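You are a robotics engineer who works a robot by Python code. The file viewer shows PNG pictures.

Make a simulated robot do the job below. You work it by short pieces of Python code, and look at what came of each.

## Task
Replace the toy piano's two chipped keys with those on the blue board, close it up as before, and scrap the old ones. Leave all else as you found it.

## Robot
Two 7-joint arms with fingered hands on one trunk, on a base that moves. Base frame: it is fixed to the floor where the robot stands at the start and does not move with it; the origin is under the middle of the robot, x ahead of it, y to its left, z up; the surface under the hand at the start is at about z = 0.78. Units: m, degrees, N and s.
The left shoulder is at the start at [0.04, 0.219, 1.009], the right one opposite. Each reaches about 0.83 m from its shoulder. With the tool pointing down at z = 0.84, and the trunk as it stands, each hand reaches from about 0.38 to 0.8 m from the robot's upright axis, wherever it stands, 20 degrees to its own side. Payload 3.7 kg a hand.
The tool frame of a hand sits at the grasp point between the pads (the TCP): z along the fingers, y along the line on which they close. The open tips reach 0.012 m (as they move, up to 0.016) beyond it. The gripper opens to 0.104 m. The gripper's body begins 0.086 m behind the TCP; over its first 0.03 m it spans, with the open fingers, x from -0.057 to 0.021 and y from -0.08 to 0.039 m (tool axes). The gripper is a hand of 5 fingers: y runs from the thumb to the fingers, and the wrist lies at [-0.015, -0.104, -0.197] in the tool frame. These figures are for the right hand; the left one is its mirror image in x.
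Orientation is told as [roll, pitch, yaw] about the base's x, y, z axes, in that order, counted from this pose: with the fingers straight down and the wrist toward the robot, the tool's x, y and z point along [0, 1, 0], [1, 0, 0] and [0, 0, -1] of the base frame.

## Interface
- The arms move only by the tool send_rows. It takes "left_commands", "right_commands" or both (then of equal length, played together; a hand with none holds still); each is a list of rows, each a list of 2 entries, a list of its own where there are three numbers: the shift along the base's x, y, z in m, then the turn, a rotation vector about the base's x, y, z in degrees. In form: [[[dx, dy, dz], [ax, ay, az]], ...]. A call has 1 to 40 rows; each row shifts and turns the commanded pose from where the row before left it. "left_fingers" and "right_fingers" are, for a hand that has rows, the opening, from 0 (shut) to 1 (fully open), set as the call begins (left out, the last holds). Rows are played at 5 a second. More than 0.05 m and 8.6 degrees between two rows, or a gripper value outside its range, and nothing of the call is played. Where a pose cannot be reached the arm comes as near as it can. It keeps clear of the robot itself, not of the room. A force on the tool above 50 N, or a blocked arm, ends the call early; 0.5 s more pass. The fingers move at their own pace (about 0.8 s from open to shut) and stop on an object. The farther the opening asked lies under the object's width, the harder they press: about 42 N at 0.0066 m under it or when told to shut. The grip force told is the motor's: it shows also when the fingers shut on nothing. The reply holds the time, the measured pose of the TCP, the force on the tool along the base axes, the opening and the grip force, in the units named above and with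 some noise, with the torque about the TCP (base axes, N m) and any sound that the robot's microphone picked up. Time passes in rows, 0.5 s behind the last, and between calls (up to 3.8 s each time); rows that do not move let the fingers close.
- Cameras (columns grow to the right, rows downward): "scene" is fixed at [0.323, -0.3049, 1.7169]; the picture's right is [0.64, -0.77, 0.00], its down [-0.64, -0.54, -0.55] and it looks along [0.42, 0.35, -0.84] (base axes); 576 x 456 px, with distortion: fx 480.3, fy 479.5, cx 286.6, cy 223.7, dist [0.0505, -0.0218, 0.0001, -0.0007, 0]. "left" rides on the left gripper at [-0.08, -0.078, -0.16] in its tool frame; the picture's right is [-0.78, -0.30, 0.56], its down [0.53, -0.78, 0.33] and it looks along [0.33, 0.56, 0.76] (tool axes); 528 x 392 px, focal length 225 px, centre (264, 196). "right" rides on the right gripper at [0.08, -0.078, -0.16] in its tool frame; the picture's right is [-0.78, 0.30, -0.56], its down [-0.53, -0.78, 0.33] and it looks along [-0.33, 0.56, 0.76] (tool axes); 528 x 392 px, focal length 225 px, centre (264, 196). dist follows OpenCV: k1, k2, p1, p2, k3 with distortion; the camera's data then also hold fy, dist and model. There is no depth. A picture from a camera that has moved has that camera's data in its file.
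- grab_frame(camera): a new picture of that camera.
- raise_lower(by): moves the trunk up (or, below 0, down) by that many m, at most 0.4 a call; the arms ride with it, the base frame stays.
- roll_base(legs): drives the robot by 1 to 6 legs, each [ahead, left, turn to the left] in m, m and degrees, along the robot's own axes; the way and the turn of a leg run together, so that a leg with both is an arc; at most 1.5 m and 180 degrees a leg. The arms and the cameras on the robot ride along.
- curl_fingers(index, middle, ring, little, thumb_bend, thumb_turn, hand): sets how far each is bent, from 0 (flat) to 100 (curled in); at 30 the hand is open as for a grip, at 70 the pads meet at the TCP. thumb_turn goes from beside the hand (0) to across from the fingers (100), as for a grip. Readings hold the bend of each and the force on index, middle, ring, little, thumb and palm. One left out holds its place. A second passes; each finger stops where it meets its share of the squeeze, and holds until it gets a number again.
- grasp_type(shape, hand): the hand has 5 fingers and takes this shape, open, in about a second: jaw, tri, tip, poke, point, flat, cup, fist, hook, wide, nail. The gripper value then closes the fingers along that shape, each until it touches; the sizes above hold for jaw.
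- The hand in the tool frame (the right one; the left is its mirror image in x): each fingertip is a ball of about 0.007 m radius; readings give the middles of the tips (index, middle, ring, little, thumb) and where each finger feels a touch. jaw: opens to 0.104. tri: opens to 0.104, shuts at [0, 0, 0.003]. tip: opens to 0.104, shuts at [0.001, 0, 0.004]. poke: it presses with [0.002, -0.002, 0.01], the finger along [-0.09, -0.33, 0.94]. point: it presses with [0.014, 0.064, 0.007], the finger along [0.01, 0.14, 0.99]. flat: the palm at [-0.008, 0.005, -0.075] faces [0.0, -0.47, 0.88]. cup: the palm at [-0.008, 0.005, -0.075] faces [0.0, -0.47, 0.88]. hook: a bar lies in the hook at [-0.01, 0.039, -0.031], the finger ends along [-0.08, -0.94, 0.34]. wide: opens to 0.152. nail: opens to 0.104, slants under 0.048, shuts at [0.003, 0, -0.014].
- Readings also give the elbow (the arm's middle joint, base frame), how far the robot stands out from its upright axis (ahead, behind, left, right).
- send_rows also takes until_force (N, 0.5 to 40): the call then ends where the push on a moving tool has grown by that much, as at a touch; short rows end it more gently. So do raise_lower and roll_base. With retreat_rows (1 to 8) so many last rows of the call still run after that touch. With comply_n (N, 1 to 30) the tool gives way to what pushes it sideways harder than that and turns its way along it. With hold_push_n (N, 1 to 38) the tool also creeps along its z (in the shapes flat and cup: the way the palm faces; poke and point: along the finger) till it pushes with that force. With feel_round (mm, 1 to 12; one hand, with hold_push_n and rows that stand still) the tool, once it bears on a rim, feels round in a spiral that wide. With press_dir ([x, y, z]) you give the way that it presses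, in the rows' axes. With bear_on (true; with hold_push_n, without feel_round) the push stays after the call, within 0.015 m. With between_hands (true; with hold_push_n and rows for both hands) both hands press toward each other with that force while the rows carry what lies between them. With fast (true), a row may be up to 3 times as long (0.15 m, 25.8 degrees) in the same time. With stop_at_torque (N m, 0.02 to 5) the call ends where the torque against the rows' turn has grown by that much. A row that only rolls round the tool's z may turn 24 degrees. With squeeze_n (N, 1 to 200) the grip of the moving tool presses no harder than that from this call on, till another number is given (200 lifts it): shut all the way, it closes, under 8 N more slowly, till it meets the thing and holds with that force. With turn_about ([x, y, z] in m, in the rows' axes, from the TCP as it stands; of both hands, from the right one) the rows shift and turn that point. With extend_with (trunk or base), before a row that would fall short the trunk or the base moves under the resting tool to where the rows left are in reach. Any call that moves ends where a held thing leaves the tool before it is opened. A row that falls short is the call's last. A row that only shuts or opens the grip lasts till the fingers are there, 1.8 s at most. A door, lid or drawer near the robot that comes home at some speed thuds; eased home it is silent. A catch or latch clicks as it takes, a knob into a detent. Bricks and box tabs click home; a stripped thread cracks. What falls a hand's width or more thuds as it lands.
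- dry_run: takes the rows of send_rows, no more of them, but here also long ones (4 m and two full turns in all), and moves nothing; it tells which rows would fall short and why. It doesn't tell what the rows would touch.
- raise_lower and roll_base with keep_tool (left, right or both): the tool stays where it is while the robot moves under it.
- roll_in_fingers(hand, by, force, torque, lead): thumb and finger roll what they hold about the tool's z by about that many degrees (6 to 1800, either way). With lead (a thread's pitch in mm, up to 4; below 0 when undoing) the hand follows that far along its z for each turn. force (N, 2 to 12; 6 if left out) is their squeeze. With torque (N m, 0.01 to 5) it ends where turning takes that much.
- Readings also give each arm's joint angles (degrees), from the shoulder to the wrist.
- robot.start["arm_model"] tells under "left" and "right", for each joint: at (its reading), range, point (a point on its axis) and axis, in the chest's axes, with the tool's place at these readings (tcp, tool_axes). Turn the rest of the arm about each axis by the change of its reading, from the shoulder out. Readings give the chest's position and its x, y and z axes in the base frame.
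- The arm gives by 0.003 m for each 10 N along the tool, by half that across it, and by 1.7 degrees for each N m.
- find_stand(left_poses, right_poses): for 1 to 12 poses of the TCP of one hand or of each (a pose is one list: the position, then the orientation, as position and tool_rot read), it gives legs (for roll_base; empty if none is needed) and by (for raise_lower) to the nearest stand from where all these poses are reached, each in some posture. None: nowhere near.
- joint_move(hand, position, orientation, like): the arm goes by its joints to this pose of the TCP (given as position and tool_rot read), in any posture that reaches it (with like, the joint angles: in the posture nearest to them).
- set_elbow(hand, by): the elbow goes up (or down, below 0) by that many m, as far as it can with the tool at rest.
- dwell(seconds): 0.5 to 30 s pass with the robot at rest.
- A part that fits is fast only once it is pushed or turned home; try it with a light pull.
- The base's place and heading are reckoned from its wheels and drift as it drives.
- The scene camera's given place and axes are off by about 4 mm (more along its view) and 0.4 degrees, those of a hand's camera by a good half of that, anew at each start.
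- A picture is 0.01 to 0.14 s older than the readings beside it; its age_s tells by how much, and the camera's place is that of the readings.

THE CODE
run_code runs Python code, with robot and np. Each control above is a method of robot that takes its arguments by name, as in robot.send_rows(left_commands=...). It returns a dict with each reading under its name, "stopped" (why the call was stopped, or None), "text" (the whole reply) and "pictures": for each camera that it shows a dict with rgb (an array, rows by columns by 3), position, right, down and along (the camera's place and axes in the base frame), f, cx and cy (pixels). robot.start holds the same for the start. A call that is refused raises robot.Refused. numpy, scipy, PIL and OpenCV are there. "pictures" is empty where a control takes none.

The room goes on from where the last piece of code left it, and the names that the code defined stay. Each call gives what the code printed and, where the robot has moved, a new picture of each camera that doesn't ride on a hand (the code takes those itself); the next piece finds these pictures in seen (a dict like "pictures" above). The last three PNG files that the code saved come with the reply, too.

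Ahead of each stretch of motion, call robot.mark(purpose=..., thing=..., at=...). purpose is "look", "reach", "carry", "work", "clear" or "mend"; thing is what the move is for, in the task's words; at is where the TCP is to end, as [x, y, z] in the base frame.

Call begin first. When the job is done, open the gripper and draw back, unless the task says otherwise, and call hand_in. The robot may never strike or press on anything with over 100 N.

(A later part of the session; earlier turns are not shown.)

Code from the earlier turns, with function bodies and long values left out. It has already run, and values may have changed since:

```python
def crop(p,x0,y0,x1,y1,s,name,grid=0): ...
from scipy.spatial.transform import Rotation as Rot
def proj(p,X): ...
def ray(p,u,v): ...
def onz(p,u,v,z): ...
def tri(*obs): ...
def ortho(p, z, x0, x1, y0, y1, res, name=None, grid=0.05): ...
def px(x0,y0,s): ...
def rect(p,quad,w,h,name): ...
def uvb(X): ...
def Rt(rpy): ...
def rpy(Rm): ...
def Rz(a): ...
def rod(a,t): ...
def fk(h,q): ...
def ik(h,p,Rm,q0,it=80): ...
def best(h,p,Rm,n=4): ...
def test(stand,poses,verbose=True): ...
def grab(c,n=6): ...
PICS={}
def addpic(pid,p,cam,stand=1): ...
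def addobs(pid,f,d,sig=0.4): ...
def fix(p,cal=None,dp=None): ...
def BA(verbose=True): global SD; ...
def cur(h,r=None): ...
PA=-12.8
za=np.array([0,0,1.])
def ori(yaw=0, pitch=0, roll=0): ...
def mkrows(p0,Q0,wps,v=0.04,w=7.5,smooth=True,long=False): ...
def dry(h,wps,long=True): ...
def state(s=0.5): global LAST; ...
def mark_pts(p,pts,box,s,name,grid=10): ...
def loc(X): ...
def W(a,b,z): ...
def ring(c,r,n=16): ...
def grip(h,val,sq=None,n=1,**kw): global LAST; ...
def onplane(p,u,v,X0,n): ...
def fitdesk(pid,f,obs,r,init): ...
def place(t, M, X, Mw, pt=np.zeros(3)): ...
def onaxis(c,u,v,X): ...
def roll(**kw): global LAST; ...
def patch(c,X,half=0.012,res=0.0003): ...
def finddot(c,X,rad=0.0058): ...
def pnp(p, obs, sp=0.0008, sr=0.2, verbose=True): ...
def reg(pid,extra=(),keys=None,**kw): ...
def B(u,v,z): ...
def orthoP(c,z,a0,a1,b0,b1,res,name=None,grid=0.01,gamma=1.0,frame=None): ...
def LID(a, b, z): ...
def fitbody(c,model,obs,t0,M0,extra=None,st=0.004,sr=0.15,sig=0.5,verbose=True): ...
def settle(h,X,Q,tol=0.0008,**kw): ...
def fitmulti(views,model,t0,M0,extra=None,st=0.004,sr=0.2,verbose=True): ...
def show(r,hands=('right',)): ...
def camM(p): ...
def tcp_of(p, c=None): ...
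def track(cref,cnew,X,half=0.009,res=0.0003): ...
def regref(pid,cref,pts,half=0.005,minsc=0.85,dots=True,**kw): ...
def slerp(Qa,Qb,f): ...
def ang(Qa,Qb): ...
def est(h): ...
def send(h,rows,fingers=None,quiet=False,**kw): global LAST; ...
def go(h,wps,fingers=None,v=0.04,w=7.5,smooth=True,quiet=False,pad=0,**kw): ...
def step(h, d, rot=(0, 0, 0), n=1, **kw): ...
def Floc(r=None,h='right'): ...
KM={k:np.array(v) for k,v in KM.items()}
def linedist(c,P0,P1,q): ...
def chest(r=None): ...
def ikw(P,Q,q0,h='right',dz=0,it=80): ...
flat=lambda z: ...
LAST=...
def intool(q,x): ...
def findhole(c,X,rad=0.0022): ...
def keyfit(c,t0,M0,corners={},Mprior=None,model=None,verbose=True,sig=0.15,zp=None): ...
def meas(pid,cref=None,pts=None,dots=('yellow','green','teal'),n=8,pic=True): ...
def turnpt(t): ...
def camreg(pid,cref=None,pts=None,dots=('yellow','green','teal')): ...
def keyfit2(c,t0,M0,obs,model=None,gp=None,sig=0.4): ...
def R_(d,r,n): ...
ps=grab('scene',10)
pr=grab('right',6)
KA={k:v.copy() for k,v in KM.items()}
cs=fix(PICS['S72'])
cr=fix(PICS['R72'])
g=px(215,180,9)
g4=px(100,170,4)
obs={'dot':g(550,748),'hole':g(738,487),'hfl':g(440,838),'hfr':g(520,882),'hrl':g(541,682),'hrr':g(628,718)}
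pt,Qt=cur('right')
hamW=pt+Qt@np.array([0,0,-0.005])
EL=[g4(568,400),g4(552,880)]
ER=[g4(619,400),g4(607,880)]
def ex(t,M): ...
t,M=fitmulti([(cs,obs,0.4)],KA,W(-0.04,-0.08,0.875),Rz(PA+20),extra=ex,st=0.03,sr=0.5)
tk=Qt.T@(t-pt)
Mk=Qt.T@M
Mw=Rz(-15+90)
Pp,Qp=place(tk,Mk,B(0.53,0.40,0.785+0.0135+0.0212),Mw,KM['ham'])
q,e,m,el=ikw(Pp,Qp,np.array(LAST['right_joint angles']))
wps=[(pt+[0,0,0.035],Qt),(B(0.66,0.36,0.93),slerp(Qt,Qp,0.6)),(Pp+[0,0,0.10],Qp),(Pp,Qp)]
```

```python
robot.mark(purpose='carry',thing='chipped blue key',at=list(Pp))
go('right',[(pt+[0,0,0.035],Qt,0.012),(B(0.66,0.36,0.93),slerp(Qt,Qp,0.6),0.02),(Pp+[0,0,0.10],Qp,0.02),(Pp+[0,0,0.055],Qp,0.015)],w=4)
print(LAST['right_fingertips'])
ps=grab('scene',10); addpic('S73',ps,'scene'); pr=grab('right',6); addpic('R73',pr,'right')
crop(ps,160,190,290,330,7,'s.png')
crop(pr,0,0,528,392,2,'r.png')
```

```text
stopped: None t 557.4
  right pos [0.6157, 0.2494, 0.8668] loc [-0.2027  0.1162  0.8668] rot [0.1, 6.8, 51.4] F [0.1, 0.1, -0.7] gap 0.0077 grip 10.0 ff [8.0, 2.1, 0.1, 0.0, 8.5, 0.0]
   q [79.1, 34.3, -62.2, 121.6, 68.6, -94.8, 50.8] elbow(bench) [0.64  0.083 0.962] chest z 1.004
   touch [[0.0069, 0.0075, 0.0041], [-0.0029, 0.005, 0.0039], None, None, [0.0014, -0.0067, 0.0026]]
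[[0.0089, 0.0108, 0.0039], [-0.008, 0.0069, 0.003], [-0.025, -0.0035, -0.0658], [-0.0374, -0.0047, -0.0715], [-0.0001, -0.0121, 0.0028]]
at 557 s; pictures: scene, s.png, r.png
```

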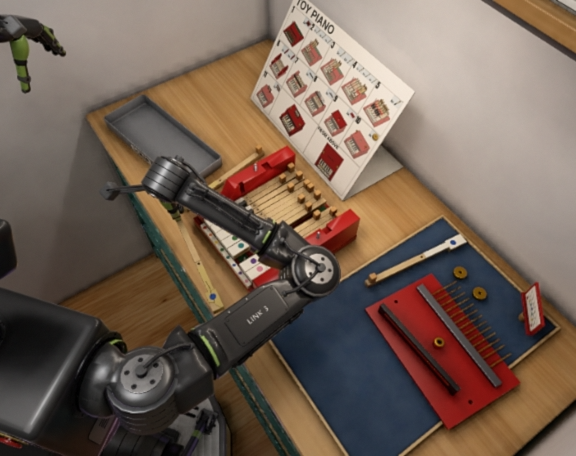

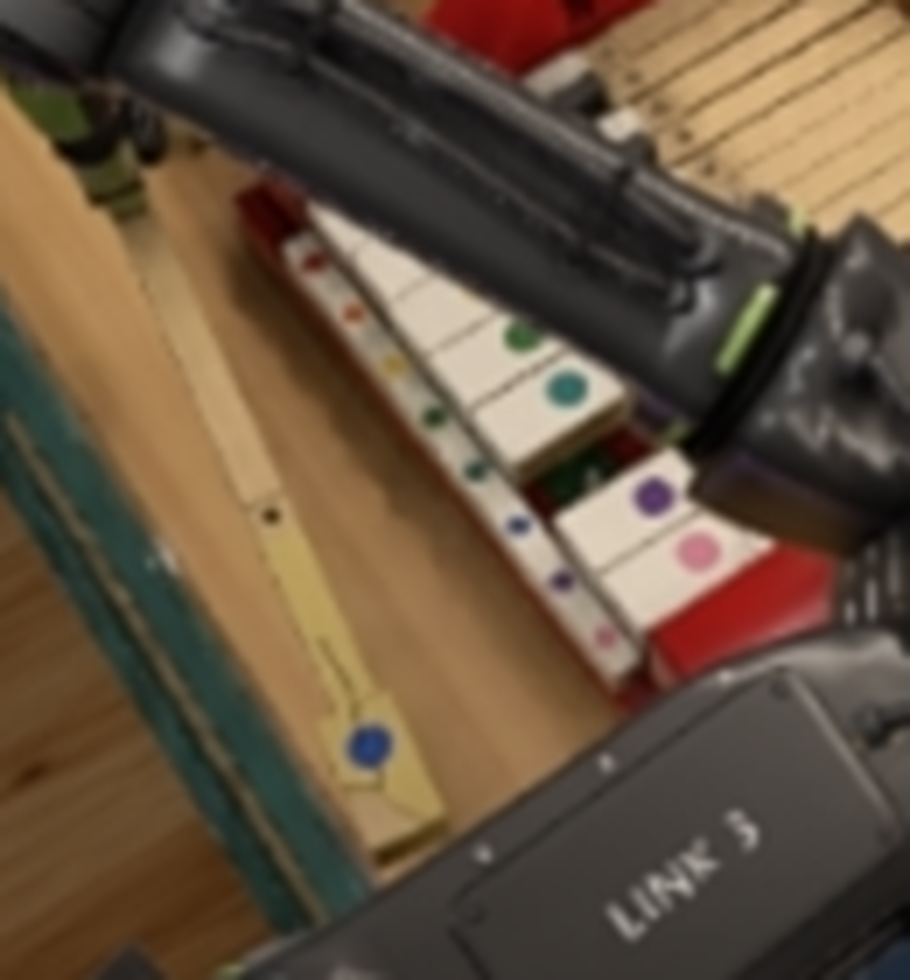

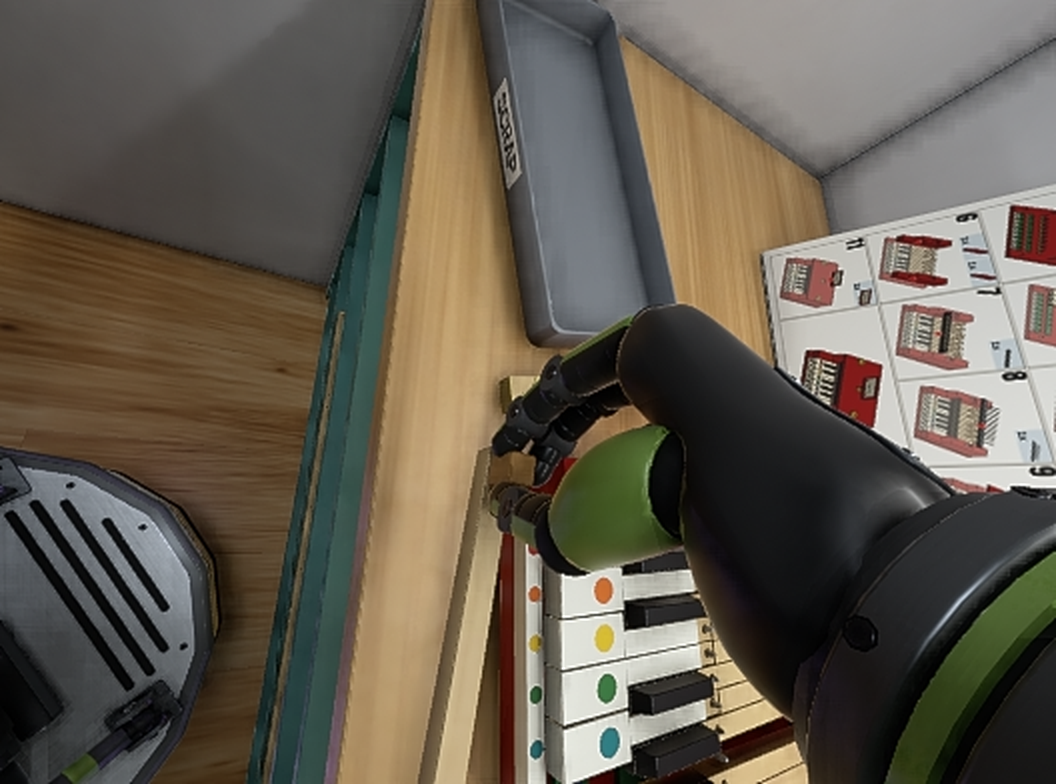

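```python
cs=fix(PICS['S73']); cr=fix(PICS['R73']); g=px(160,190,7); g2=px(0,0,2)
obs={'dot':g(369,746),'hole':g(271,515),'hfl':g(372,852),'hfr':g(446,818),'hrl':g(318,722),'hrr':g(385,690)}
pt,Qt=cur('right'); hamW=pt+Qt@(tk+Mk@KM['ham'])
EL=[g2(473,560),g2(434,780)]; ER=[g2(498,560),g2(468,780)]
def ex(t,M):
    o=list((t+M@KM['ham']-hamW)/0.0015)
    for q in EL: o.append(linedist(cr,t+M@np.array([0.02,0.0066,0]),t+M@np.array([0.11,0.0066,0]),q)/1.0)
    for q in ER: o.append(linedist(cr,t+M@np.array([0.02,-0.0066,0]),t+M@np.array([0.11,-0.0066,0]),q)/1.0)
    return np.array(o)
t,M=fitmulti([(cs,obs,0.4)],KA,pt+Qt@tk,Qt@Mk,extra=ex,st=0.03,sr=0.3)
for k in ('hfl','hfr','hole','ham'): print(k,uvb(t+M@KA[k]))
print(Rot.from_matrix(Rz(-75)@M).as_euler('xyz',degrees=True))
```

```text
res/sig [ 0.5  0.7  0.1 -0.6 -0.7 -0.4  0.3 -1.3 -1.5  0.9  1.7 -0.2 -0.5  0.1  0.  -0.1 -0.2 -0.5  0.1 -1.1  0.2  0.8  0.5 -1.2  0.6] 
 origin [-0.2253 -0.0095  0.8533] rot [-2.91  0.12 79.78] sd [0.8 1.1 1.7] [1.3 3.3 0.3]
hfl [0.484 0.167 0.853]
hfr [0.507 0.164 0.854]
hole [0.512 0.274 0.853]
ham [0.529 0.4   0.874]
[-2.9098  0.1208 -8.024 ]
at 557 s; pictures: none, as the robot has not moved
```

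```python
send('right',R_((0,0,-0.030),(0,0,8),5),turn_about=turnpt(t+M@KM['ham']),quiet=True)
step('right',(0,0,-0.028),n=7,until_force=2.5)
ps=grab('scene',10); addpic('S74',ps,'scene')
crop(ps,160,190,290,330,7,'s.png')
```

```text
stopped: stopped in row 7 (right hand): the force on the tool changed by as much as was asked; the commanded pose now lies on the row's line, as far along as the tool got t 561.2
  right pos [0.6165, 0.2485, 0.8119] loc [-0.2017  0.1155  0.8119] rot [0.2, 7.0, 59.3] F [0.2, 0.0, 1.0] gap 0.0077 grip 10.2 ff [8.4, 1.8, 0.0, 0.0, 9.0, 0.0]
   q [71.6, 36.9, -65.2, 121.8, 64.0, -86.5, 41.3] elbow(bench) [0.635 0.066 0.928] chest z 1.004
   touch [[0.0066, 0.0069, 0.0035], [-0.0029, 0.0045, 0.0042], None, None, [0.0017, -0.0065, 0.0021]]
at 561 s; pictures: scene, s.png
```

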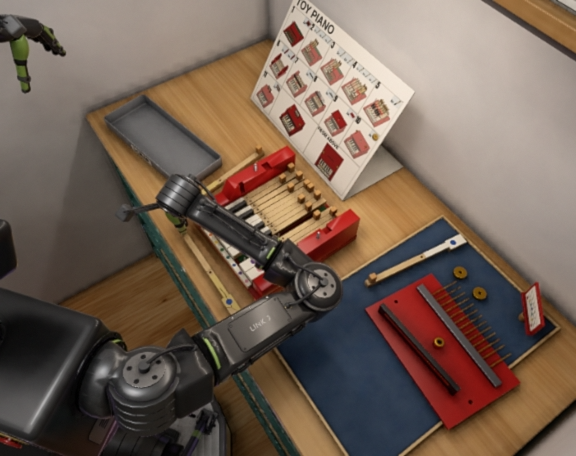

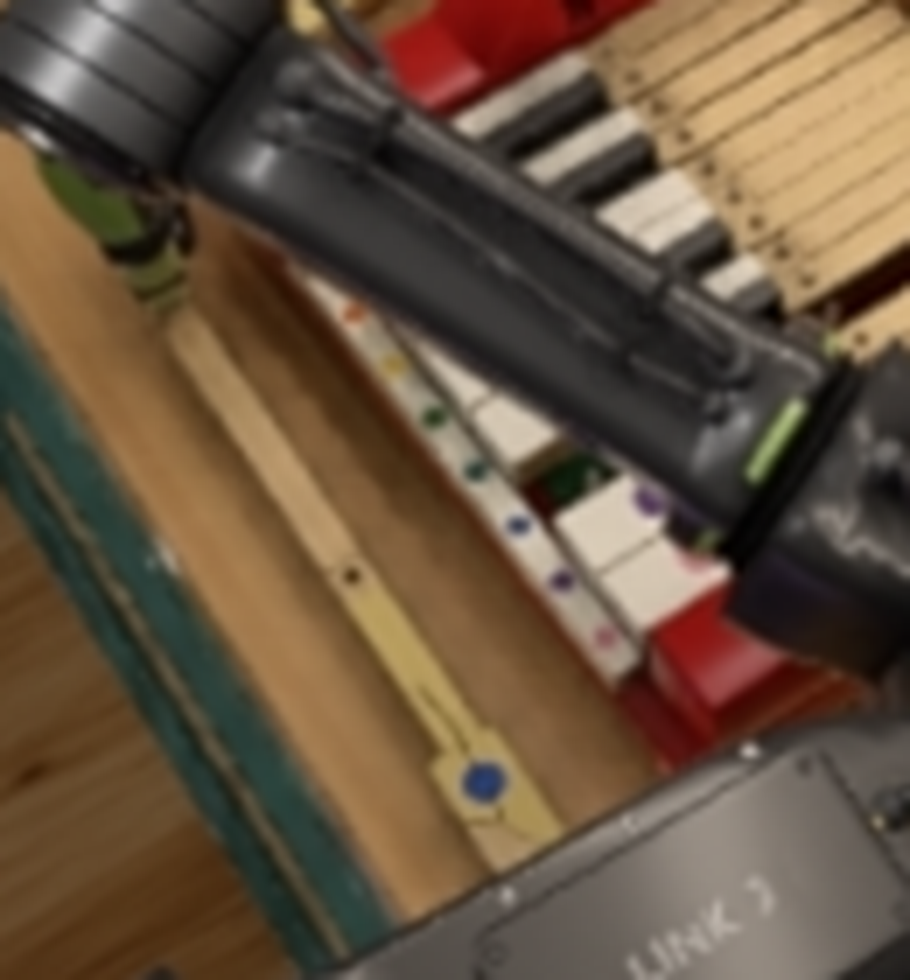

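```python
cs=fix(PICS['S56']); g=px(355,220,8)
oB={'dot':g(785,179),'hole':g(533,294),'hfl':g(893,173),'hfr':g(841,108),'hrl':g(764,238),'hrr':g(719,177),'ham':g(143,450)}
tB,MB=fitmulti([(cs,oB,0.25)],KA,np.array([0.903,-0.197,0.803]),Rz(156),extra=flat(0.803),st=0.01,sr=0.2)
yB=np.degrees(np.arctan2(MB[1,0],MB[0,0]))-PA-360; print(tB,yB)
Gp=tB+MB@np.array([0.030,0,0]); Gp[2]=0.8028; Qg=ori(yB+90,0)
pt,Qt=cur('right')
wps=[(pt+[0,0,0.035],None,0.015),(B(0.57,0.33,0.93),ori(55,3)),(B(0.72,0.14,0.95),ori(-25,0)),(Gp+[0,0,0.09],ori(yB+95,0)),(Gp+[0,0,0.05],Qg,0.02)]
o=dry('right',wps+[(Gp,Qg)])
q=np.array(LAST['right_joint angles']); P0,Q0=pt,Qt
for P_,Q_,*_ in wps[1:]+[(Gp,Qg)]:
    for f in (0.5,1):
        Pm=P0+f*(P_-P0); Qm=slerp(Q0,Q_,f); q,e,m,el=ikw(Pm,Qm,q,it=30); print(uvb(Pm),q.round(),round(e,3),round(m),'elb',uvb(el),'cam',uvb(Pm+Qm@np.array([0.08,-0.078,-0.16])),'wr',uvb(Pm+Qm@np.array([-0.015,-0.104,-0.197])))
    P0,Q0=P_,Q_
```

```text
res/sig [-0.9  1.9  0.6  0.  -0.6  1.  -0.6  2.3  1.9 -1.7 -1.3 -3.2  1.1 -0.6  0.2 -0.   0.  -0.  -0.   0.1 -1.6 -0.   0.5] 
 origin [ 0.1782 -0.2554  0.8033] rot [ -0.01   0.27 170.06] sd [0.6 0.3 0.7] [0.2 0.2 0.2]
[ 0.9048 -0.1973  0.8033] -189.94025187947992
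every row is in reach
right fingertips at the last pose, as now bent (base frame): [[0.882, -0.2, 0.798], [0.868, -0.189, 0.799], [0.856, -0.173, 0.868], [0.845, -0.167, 0.873], [0.882, -0.175, 0.8]]
[0.551 0.365 0.871] [ 83.  45. -69. 126.  71. -86.  50.] 0.0 18 elb [0.645 0.024 0.993] cam [0.451 0.34  1.037] wr [0.529 0.28  1.076]
[0.57 0.33 0.93] [ 97.  52. -71. 128.  80. -87.  56.] 0.0 16 elb [ 0.639 -0.016  1.045] cam [0.465 0.315 1.094] wr [0.532 0.243 1.132]
[0.645 0.235 0.94 ] [ 109.   65.  -83.  130.   76. -100.   81.] 0.0 14 elb [ 0.613 -0.085  1.066] cam [0.55  0.291 1.101] wr [0.554 0.193 1.14 ]
[0.72 0.14 0.95] [ 120.   71.  -97.  120.   72. -114.   99.] 0.0 1 elb [ 0.594 -0.117  1.074] cam [0.679 0.244 1.11 ] wr [0.618 0.166 1.147]
[0.808 0.094 0.921] [ 121.   64. -112.   95.   71. -114.  116.] 0.001 1 elb [ 0.607 -0.086  1.089] cam [0.834 0.202 1.081] wr [0.74  0.174 1.118]
[0.895 0.048 0.893] [ 109.   49. -113.   50.   74. -113.  122.] 0.0 2 elb [ 0.637 -0.003  1.077] cam [0.979 0.122 1.053] wr [0.885 0.152 1.09 ]
[0.895 0.048 0.873] [ 105.   49. -111.   48.   74. -113.  124.] 0.0 2 elb [0.639 0.    1.066] cam [0.982 0.118 1.033] wr [0.89  0.153 1.07 ]
[0.895 0.048 0.853] [ 102.   48. -110.   47.   74. -112.  127.] 0.0 3 elb [0.641 0.005 1.056] cam [0.985 0.114 1.013] wr [0.894 0.153 1.05 ]
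[0.895 0.048 0.828] [  99.   49. -108.   47.   74. -110.  128.] 0.0 5 elb [0.643 0.003 1.043] cam [0.985 0.114 0.988] wr [0.894 0.153 1.025]
[0.895 0.048 0.803] [  95.   49. -106.   47.   73. -108.  129.] 0.0 7 elb [0.644 0.004 1.029] cam [0.985 0.114 0.963] wr [0.894 0.153 1.   ]
at 561 s; pictures: scene
```

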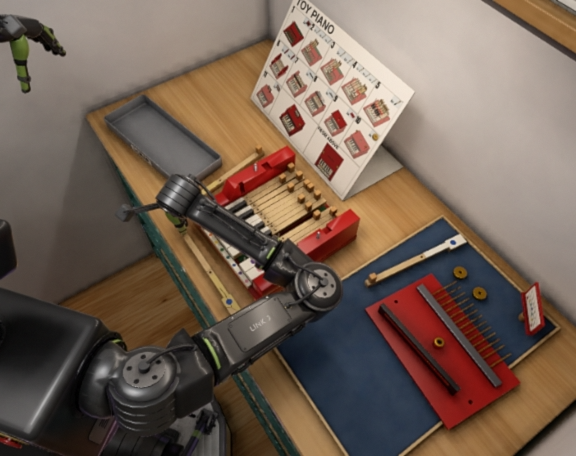

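```python
robot.mark(purpose='clear',thing='chipped blue key',at=list(pt+[0,0,0.06]))
grip('right',0.25,n=2)
go('right',[(pt+[0,0,0.045],None,0.018)],quiet=True,smooth=False)
robot.mark(purpose='reach',thing='new blue key',at=list(Gp))
wps=[(B(0.57,0.33,0.915),ori(55,0)),(B(0.72,0.14,0.93),ori(-25,-8)),(Gp+[0,0,0.085],ori(yB+97,-4)),(Gp+[0,0,0.035],Qg,0.02)]
go('right',wps,w=8,pad=1)
pr=grab('right',8); addpic('R75',pr,'right'); cr=fix(PICS['R75'])
mark_pts(cr,[tB+MB@KA[k] for k in ('dot','hole','hfl','hfr','hrl','hrr','wl','wr','nl','nr')],(60,110,320,310),4,'r.png',grid=20)
```

```text
stopped: None t 562.7
  right pos [0.6164, 0.2486, 0.8117] loc [-0.2019  0.1156  0.8117] rot [0.1, 7.1, 59.3] F [-0.05, 0.07, 0.65] gap 0.0263 grip 0.1 ff [0.0, 0.0, 0.0, 0.0, 0.0, 0.0]
   q [71.6, 36.8, -65.2, 121.8, 64.0, -86.6, 41.3] elbow(bench) [0.635 0.066 0.928] chest z 1.004
   tips [[0.009, 0.0213, 0.0041], [-0.0077, 0.0201, 0.0028], [-0.0255, -0.0077, -0.0554], [-0.0367, -0.0093, -0.0627], [0.0, -0.0207, 0.0033]]
stopped: None t 570.3
  right pos [0.8775, -0.1849, 0.8383] loc [ 0.1488 -0.2493  0.8383] rot [-0.3, -0.2, -112.7] F [0.2, 0.4, 0.1] gap 0.0272 grip 0.1 ff [0.0, 0.0, 0.0, 0.1, 0.1, 0.0]
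   q [103.8, 48.8, -113.2, 48.2, 76.7, -111.3, 127.7] elbow(bench) [0.642 0.002 1.05 ] chest z 1.0014
at 570 s; pictures: scene, r.png
```

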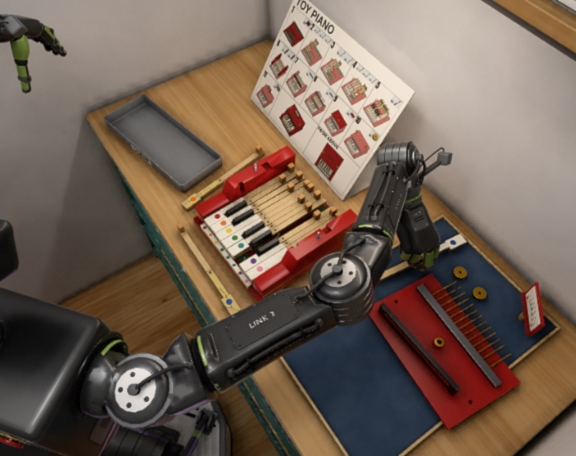

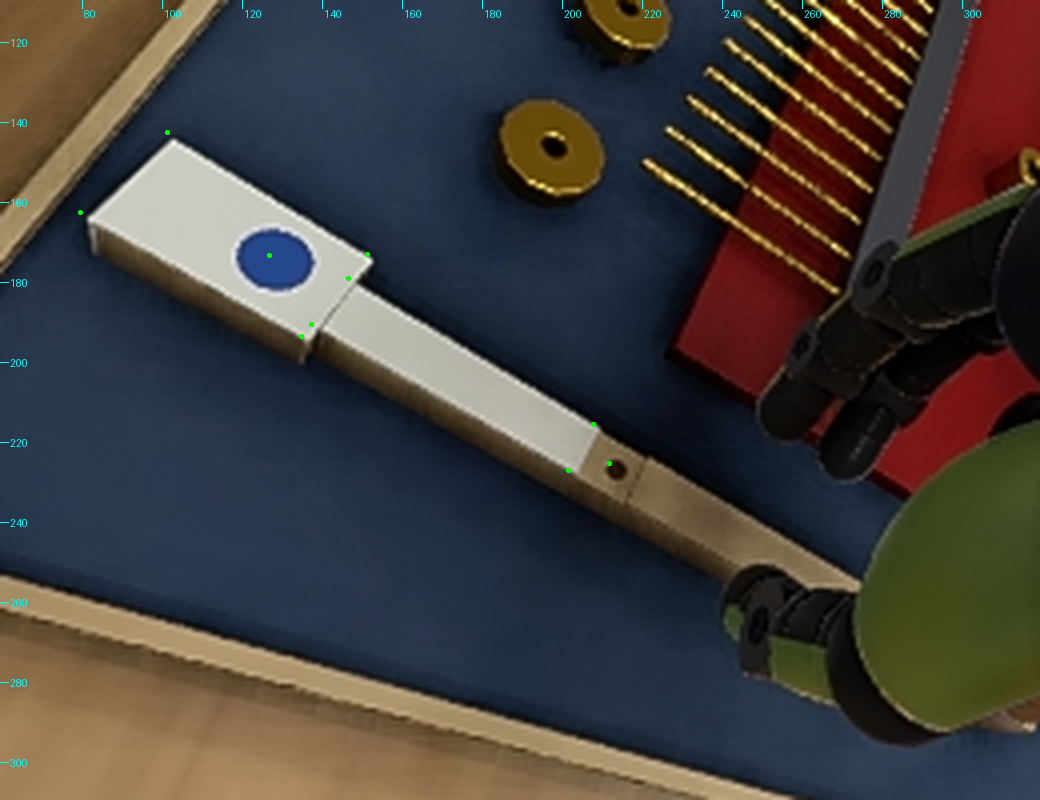

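```python
g=px(60,110,4)
oR={'dot':g(275,260),'hole':g(616,469),'hfl':g(173,139),'hfr':g(87,217),'hrl':g(374,261),'hrr':g(307,341),'wl':g(599,428),'wr':g(578,474),'nl':g(357,283),'nr':g(321,328)}
Pk={k:onz(cr,*q,0.803) for k,q in oR.items()}
mid=(Pk['wl']+Pk['wr'])/2; e1=mid-(Pk['nl']+Pk['nr'])/2; e1/=np.linalg.norm(e1); e2=np.cross(za,e1)
for k in Pk: print(k,np.round([(Pk[k]-Pk['hole'])@e1,(Pk[k]-Pk['hole'])@e2],4))
t,M=fitmulti([(cr,oR,0.3)],KA,tB,MB,extra=lambda t,M:M[2,:2]/0.008,st=0.005,sr=0.1); print(t)
P,Q_=tcp_of(PICS['R75'])
G2=t+M@np.array([0.030,0,0]); print(G2,'tcp',P)
y2=np.degrees(np.arctan2(M[1,0],M[0,0]))-PA-360; print(y2)
```

```text
dot [-0.0823  0.0019]
hole [0. 0.]
hfl [-0.1102  0.013 ]
hfr [-0.1105 -0.0094]
hrl [-0.0678  0.0131]
hrr [-0.0683 -0.0095]
wl [-0.008   0.0066]
wr [-0.0074 -0.0056]
nl [-0.0677  0.0067]
nr [-0.0678 -0.0057]
res/sig [ 1.   0.3  0.6 -1.1  0.3 -1.   0.5  0.6 -0.2 -1.7  1.2  0.6  1.   0.2 -1.6  0.8 -1.7 -0.2 -2.1  0.9 -0.3  0.2  0.3  0.1  0.   0.  -0.  -0.8] 
 origin [ 0.1766 -0.2546  0.8046] rot [ -0.37   0.02 170.11] sd [0.2 0.3 0.6] [0.5 0.4 0.2]
[ 0.9035 -0.1962  0.8046]
[ 0.8758 -0.1847  0.8046] tcp [ 0.8757 -0.181   0.8393]
-189.88656014652966
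at 570 s; pictures: none, as the robot has not moved
```

```python
d=G2-P; d[2]=0
rows=[[[float(x) for x in (d*0.5-0.010*za)],[0,0,0]]]*2+[[[0,0,-0.005],[0,0,0]]]*2+[[[0,0,-0.0022],[0,0,0]]]*2
send('right',rows,until_force=3)
pr=grab('right',8); addpic('R76',pr,'right'); cr=fix(PICS['R76'])
crop(pr,60,100,320,300,4,'r.png',grid=20); print(LAST['right_fingertips'])
```

```text
stopped: None t 572.3
  right pos [0.8751, -0.1899, 0.8023] loc [ 0.1476 -0.2547  0.8023] rot [-0.3, -0.2, -112.7] F [0.1, 0.2, -0.3] gap 0.0272 grip 0.1 ff [0.0, 0.0, 0.0, 0.1, 0.0, 0.1]
   q [98.2, 49.4, -111.4, 48.4, 76.3, -107.3, 129.7] elbow(bench) [0.645 0.    1.035] chest z 1.0098
[[0.009, 0.0213, 0.0041], [-0.0077, 0.0201, 0.0028], [-0.0245, -0.0072, -0.0545], [-0.0365, -0.0091, -0.0617], [0.0, -0.0217, 0.0029]]
at 572 s; pictures: scene, r.png
```

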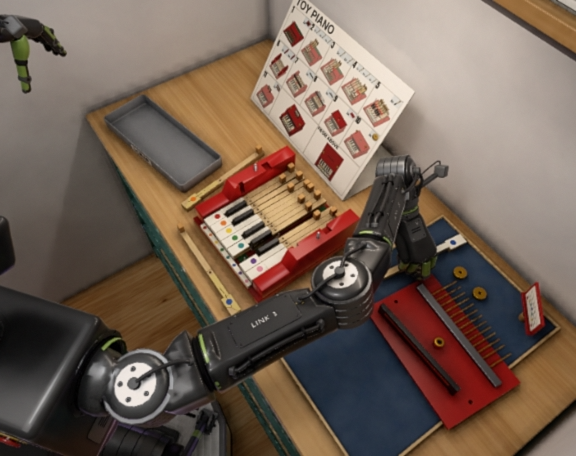

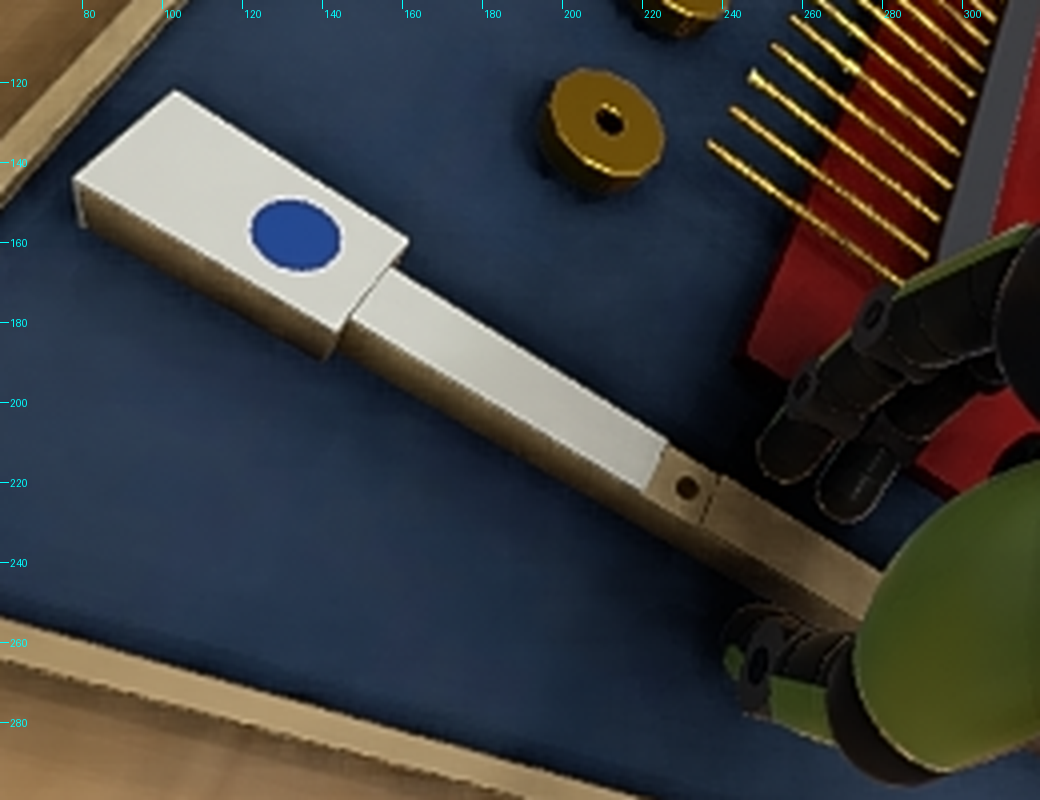

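```python
g=px(60,100,4)
oR={'dot':g(296,234.5),'hole':g(687,487),'hfl':g(176,91),'hfr':g(73,177),'hrl':g(410,240),'hrr':g(340,328),'wl':g(668,440),'wr':g(645,489),'nl':g(392,266),'nr':g(352,315)}
t,M=fitmulti([(cr,oR,0.3)],KA,t,M,extra=lambda t,M:M[2,:2]/0.008,st=0.005,sr=0.1)
P,Q_=tcp_of(PICS['R76']); print(t,P,'hole in tool',Q_.T@(t-P),'grip',Q_.T@(t+M@[0.03,0,0]-P))
```

```text
res/sig [ 2.3  1.1  1.  -2.7  0.5 -1.3  1.  -0.1  0.7 -1.2 -2.   2.7  0.5 -1.1 -0.8  2.  -1.7 -0.8 -2.5  1.5  0.1 -0.2 -0.3  0.1 -0.1  0.1 -0.5 -2. ] 
 origin [ 0.1773 -0.2555  0.8031] rot [ -0.91   0.25 170.49] sd [0.2 0.3 0.5] [0.6 0.4 0.2]
[ 0.9039 -0.1973  0.8031] [ 0.8768 -0.1852  0.803 ] hole in tool [ 0.0296  0.0008 -0.0003] grip [-0.0003  0.0009  0.    ]
at 572 s; pictures: none, as the robot has not moved
```

```python
grip('right',0.0,sq=6,n=3)
pr=grab('right',6); addpic('R77',pr,'right')
pt,Qt=cur('right')
robot.mark(purpose='carry',thing='new blue key',at=list(W(-0.015,-0.037,0.839)))
ff=LAST['right_finger forces']
if min(ff[0],ff[1])>1.5:
    go('right',[(pt+[0,0,0.012],None,0.006),(pt+[0,0,0.05],None,0.015)])
pr=grab('right',8); addpic('R78',pr,'right')
crop(PICS['R77'],60,100,320,300,4,'r0.png',grid=20)
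crop(pr,60,100,320,300,4,'r.png',grid=20)
Qd=ori(90,0); Pd=W(-0.0150,-0.037,0.868)
wps=[(B(0.865,0.045,0.915),ori(yB+100,-6),0.03),(B(0.76,0.09,0.935),ori(-25,-8),0.03),(W(-0.015,-0.045,0.935),ori(80,0),0.03),(W(-0.015,-0.037,0.915),Qd,0.025),(Pd,Qd,0.015)]
o=dry('right',wps)
print(len(mkrows(*cur('right'),wps,0.04,7.5)))
for P_,Q_,_ in wps: print(uvb(P_),'ends',uvb(P_+Q_@[0.14,0,0]),uvb(P_+Q_@[-0.11,0,0]),'cam',uvb(P_+Q_@np.array([0.08,-0.078,-0.16])))
```

```text
stopped: None t 574.0
  right pos [0.8749, -0.1897, 0.8024] loc [ 0.1473 -0.2545  0.8024] rot [-0.3, -0.2, -112.7] F [0.12, -0.08, 0.18] gap 0.0102 grip 6.2 ff [3.1, 1.9, 0.0, 0.0, 5.1, 0.0]
   q [98.2, 49.5, -111.4, 48.5, 76.3, -107.4, 129.8] elbow(bench) [0.645 0.    1.035] chest z 1.0098
   touch [[0.009, 0.0053, 0.0044], [-0.0089, 0.005, 0.0035], None, None, [0.0001, -0.0084, 0.0033]]
   tips [[0.0094, 0.01, 0.0037], [-0.0094, 0.0103, 0.0031], [-0.024, -0.0066, -0.0602], [-0.0358, -0.0079, -0.066], [-0.0008, -0.0123, 0.0033]]
stopped: None t 575.6
  right pos [0.8753, -0.1886, 0.8514] loc [ 0.1475 -0.2534  0.8514] rot [-0.3, -0.2, -112.7] F [0.6, 0.7, -0.6] gap 0.0102 grip 5.8 ff [3.0, 2.0, 0.0, 0.0, 5.1, 0.1]
   q [103.3, 49.4, -110.2, 48.3, 74.3, -112.6, 126.8] elbow(bench) [ 0.641 -0.002  1.055] chest z 1.0098
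   touch [[0.0091, 0.0052, 0.0049], [-0.0093, 0.0053, 0.0031], None, None, [0.0001, -0.0083, 0.003]]
every row is in reach
right fingertips at the last pose, as now bent (base frame): [[0.758, 0.069, 0.864], [0.775, 0.066, 0.865], [0.788, 0.047, 0.933], [0.799, 0.043, 0.939], [0.761, 0.045, 0.865]]
31
[0.865 0.045 0.915] ends [1.005 0.051 0.915] [0.755 0.041 0.915] cam [0.941 0.142 1.066]
[0.76  0.09  0.935] ends [0.814 0.219 0.935] [ 0.717 -0.011  0.935] cam [0.699 0.202 1.083]
[0.724 0.246 0.935] ends [0.585 0.265 0.935] [0.833 0.231 0.935] cam [0.634 0.18  1.095]
[0.724 0.254 0.915] ends [0.584 0.249 0.915] [0.834 0.259 0.915] cam [0.647 0.173 1.075]
[0.724 0.254 0.868] ends [0.584 0.249 0.868] [0.834 0.259 0.868] cam [0.647 0.173 1.028]
at 576 s; pictures: scene, r0.png, r.png
```

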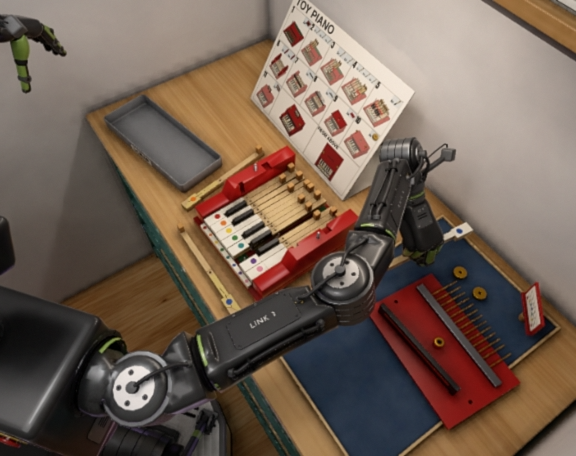

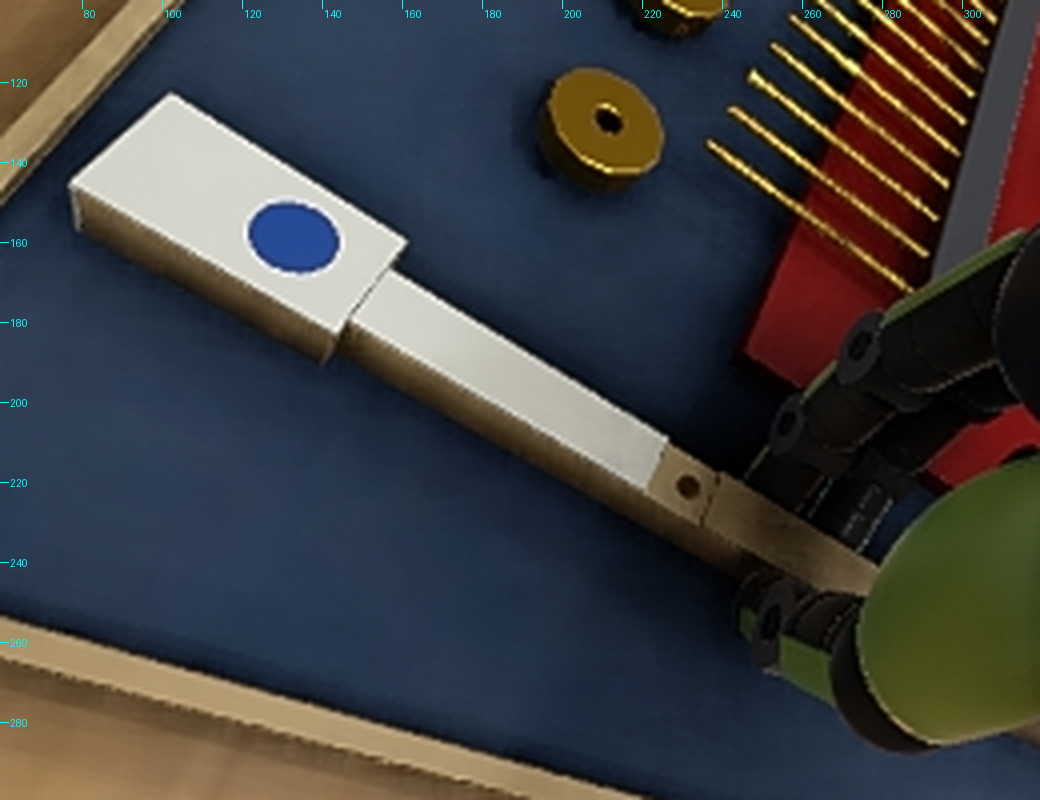

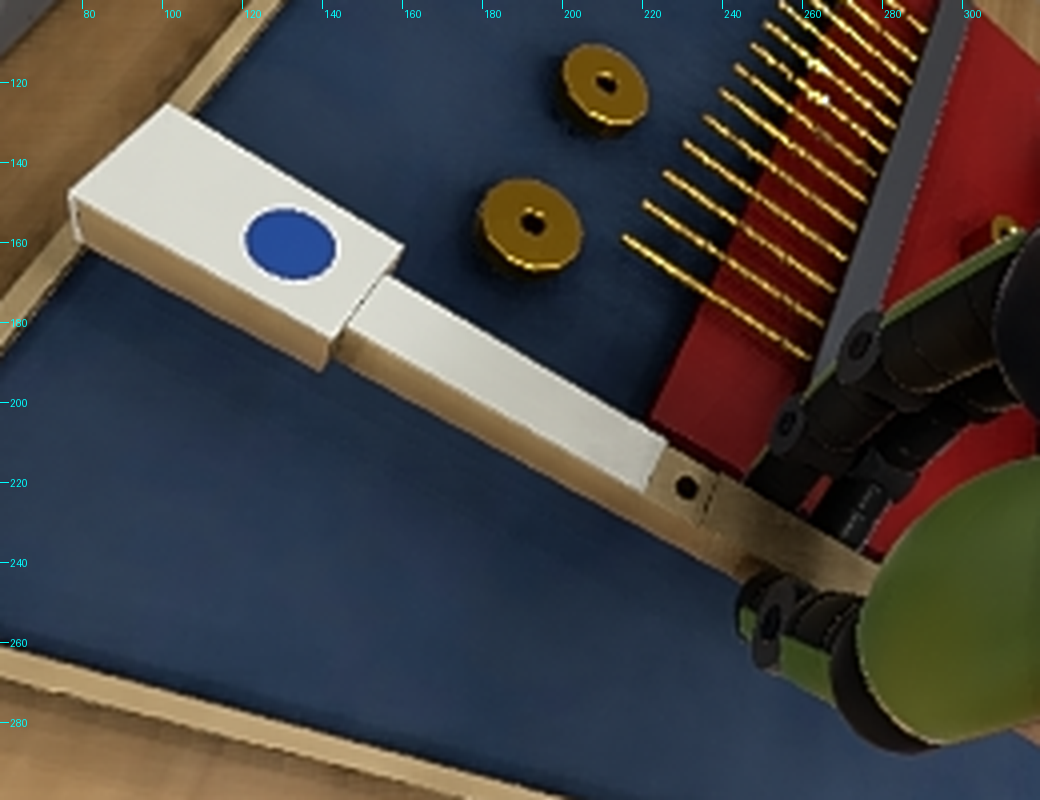

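```python
go('right',wps,w=7,pad=1)
pr=grab('right',10); addpic('R79',pr,'right')
crop(pr,0,0,528,392,2,'r0.png')
crop(pr,60,100,320,300,4,'r.png',grid=20)
```

```text
stopped: None t 582.6
  right pos [0.7663, 0.0584, 0.868] loc [-0.0135 -0.0367  0.868 ] rot [0.2, 0.1, 77.1] F [0.3, 0.2, -1.4] gap 0.0081 grip 5.6 ff [2.8, 2.8, 0.0, 0.0, 5.6, 0.1]
   q [120.2, 68.4, -118.1, 98.6, 120.1, -56.4, -33.3] elbow(bench) [ 0.601 -0.109  1.069] chest z 1.0097
   touch [[0.0091, 0.0053, 0.0038], [-0.0084, 0.0054, 0.0031], None, None, [0.0, -0.0071, 0.0025]]
at 583 s; pictures: scene, r0.png, r.png
```

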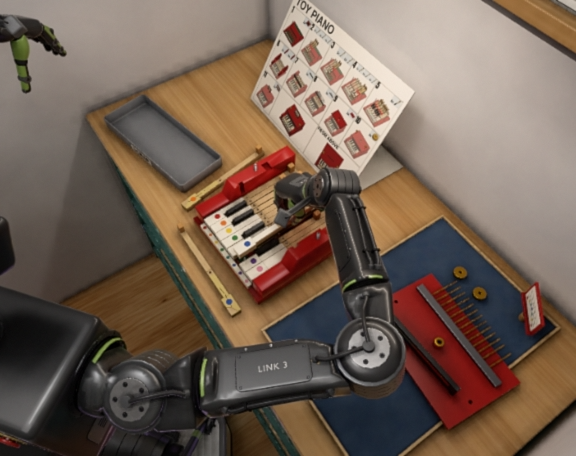

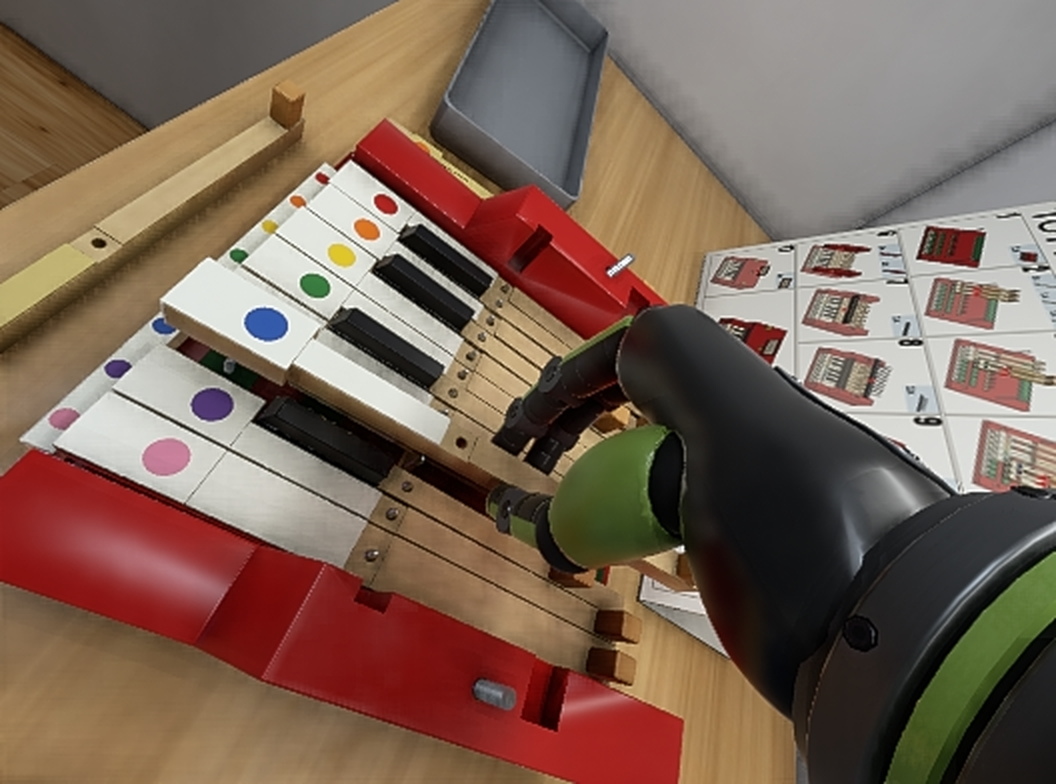

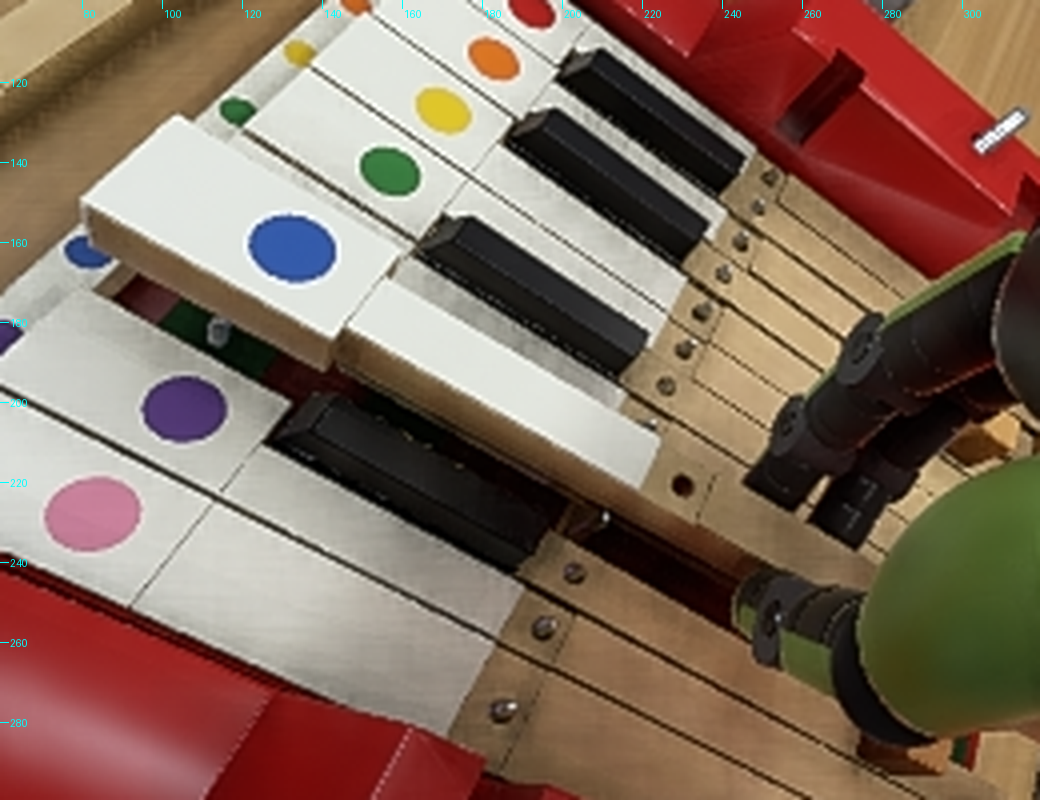

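```python
print(LAST['right_fingertips'])
c79=reg('R79',keys=['red','yellow','green','purple','pink']); p,Q=tcp_of(PICS['R79'],c79); print(loc(p).round(4),rpy(Q).round(2))
g=px(60,100,4)
o79={'dot':g(292.5,248),'hole':g(682,485),'hfl':g(178,114),'hfr':g(81,201),'hrl':g(402,249),'hrr':g(332,338),'wl':g(662,437),'wr':g(641,488),'nl':g(387,275),'nr':g(345,324)}
t,M=fitmulti([(c79,o79,0.3)],KA,p+Q@np.array([0.03,0.001,0]),Rz(PA),st=0.004,sr=0.06)
print('in tool',Q.T@(t-p),'grip',Q.T@(t+M@[0.03,0,0]-p))
for nm,x in (('hole',0),('front',-0.11),('grip',0.03),('rear',0.14)): print(nm,'bottom',loc(t+M@[x,0,-0.0135]).round(4))
orthoP(c79,0.8268,-0.17,0.04,-0.10,0.10,0.00022,'o.png',0.01,gamma=0.7)
```

```text
[[0.0094, 0.01, 0.0037], [-0.0086, 0.0099, 0.0039], [-0.0246, -0.005, -0.0657], [-0.0369, -0.0063, -0.0708], [-0.0008, -0.0123, 0.0033]]
pnp n=5 dpos [-0.1 -1.6  0.7] drot [-0.07  0.01 -0.02] err [0.2 0.  0.1 0.2 0. ]
[-0.0124 -0.0391  0.8691] [ 0.21  0.1  77.15]
res/sig [ 2.   0.8  0.9 -3.3 -0.   0.5 -0.5 -1.5  1.9 -0.1  0.5  0.6  0.6  0.1 -2.4  0.8 -2.6 -0.3 -1.   0.7 -0.   0.2 -0.4 -0.6 -0.7  0. ] 
 origin [-0.0427 -0.0374  0.8675] rot [-1.4  -2.95  0.05] sd [0.2 0.3 0.7] [1.  0.5 0.2]
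in tool [0.0302 0.0017 0.0017] grip [0.0003 0.0017 0.    ]
hole bottom [-0.042  -0.0377  0.854 ]
front bottom [-0.1518 -0.0378  0.8484]
grip bottom [-0.012  -0.0377  0.8556]
rear bottom [ 0.0979 -0.0376  0.8612]
at 583 s; pictures: o.png
```

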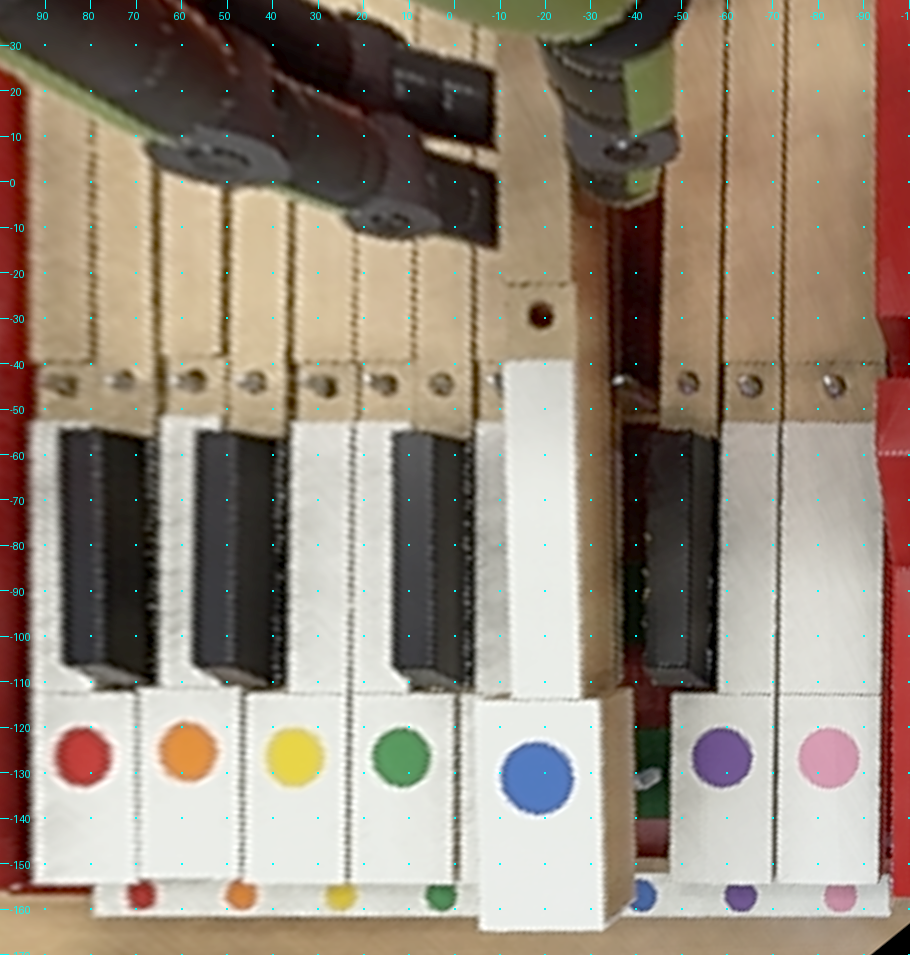

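```python
def blob(p,q,r,mode):
    x0,y0=int(round(q[0]))-r,int(round(q[1]))-r; im=p['rgb'][y0:y0+2*r+1,x0:x0+2*r+1].astype(float)
    if mode=='dot': v=im.max(-1)-im.min(-1); w=np.clip((v-0.3*v.max())/(0.4*v.max()),0,1)
    else: v=im.sum(-1); lo,hi=v.min(),np.median(v); w=np.clip((hi-v-0.3*(hi-lo))/(0.4*(hi-lo)),0,1)
    from scipy import ndimage as ni
    L,n=ni.label(w>0); k=L[r,r] or L.flat[np.argmax(w)]; w=w*(L==k); yy,xx=np.indices(w.shape)
    return np.array([x0+(w*xx).sum()/w.sum(),y0+(w*yy).sum()/w.sum()])
KB={'tk':Q.T@(t-p),'Mk':Q.T@M,'dot':blob(PICS['R79'],o79['dot'],16,'dot'),'hole':blob(PICS['R79'],o79['hole'],5,'hole')}
H2=[W(-0.0446,b,0.8268) for b in (-0.0514,-0.065,-0.0835,0.003,0.0157)]+[W(-0.1125,-0.071,0.8268),W(-0.053,-0.072,0.8268)]
def meas2(pid):
    pr=grab('right',8); addpic(pid,pr,'right'); c=camreg(pid,c79,H2,('yellow','green','purple','pink')); p,Q=tcp_of(PICS[pid],c)
    t=p+Q@KB['tk']; M=Q@KB['Mk']
    print(' shift dot',(blob(pr,KB['dot'],16,'dot')-KB['dot']).round(2),'hole',(blob(pr,KB['hole'],5,'hole')-KB['hole']).round(2),'tcp',loc(p).round(4))
    for nm,x in (('hole',0),('front',-0.11),('grip',0.03),('rear',0.14)): print(' ',nm,'bottom',loc(t+M@[x,0,-0.0135]).round(4))
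    crop(pr,60,100,320,300,4,'r.png'); return c,t,M
send('right',R_((-0.0026,-0.0001,-0.006),(0,0,-0.3),2)+R_((0,0,-0.0105),(0,0,0),4),turn_about=turnpt(t),until_force=3)
c,t,M=meas2('R80')
```

```text
stopped: None t 584.1
  right pos [0.7627, 0.0581, 0.8505] loc [-0.017  -0.0378  0.8505] rot [0.2, 0.1, 77.2] F [0.3, -0.8, 1.3] gap 0.0097 grip 6.4 ff [2.8, 2.7, 0.0, 0.0, 5.6, 0.0]
   q [118.2, 69.0, -118.5, 99.9, 118.8, -54.2, -33.4] elbow(bench) [ 0.6   -0.108  1.062] chest z 1.0107
   touch [[0.0088, 0.0044, 0.0041], [-0.0087, 0.0047, 0.0032], None, None, [0.0003, -0.0079, 0.0028]]
pnp n=8 dpos [-0.9 -1.3  0.1] drot [-0.08 -0.09  0.07] err [0.2 0.1 0.2 0.1 0.1 0.2 0.3 0.2]
 shift dot [ 0.05 -2.88] hole [1.75 0.13] tcp [-0.0156 -0.0396  0.8513]
  hole bottom [-0.0451 -0.0382  0.8362]
  front bottom [-0.155  -0.0383  0.8305]
  grip bottom [-0.0152 -0.0382  0.8378]
  rear bottom [ 0.0947 -0.0382  0.8435]
at 584 s; pictures: scene, r.png
```

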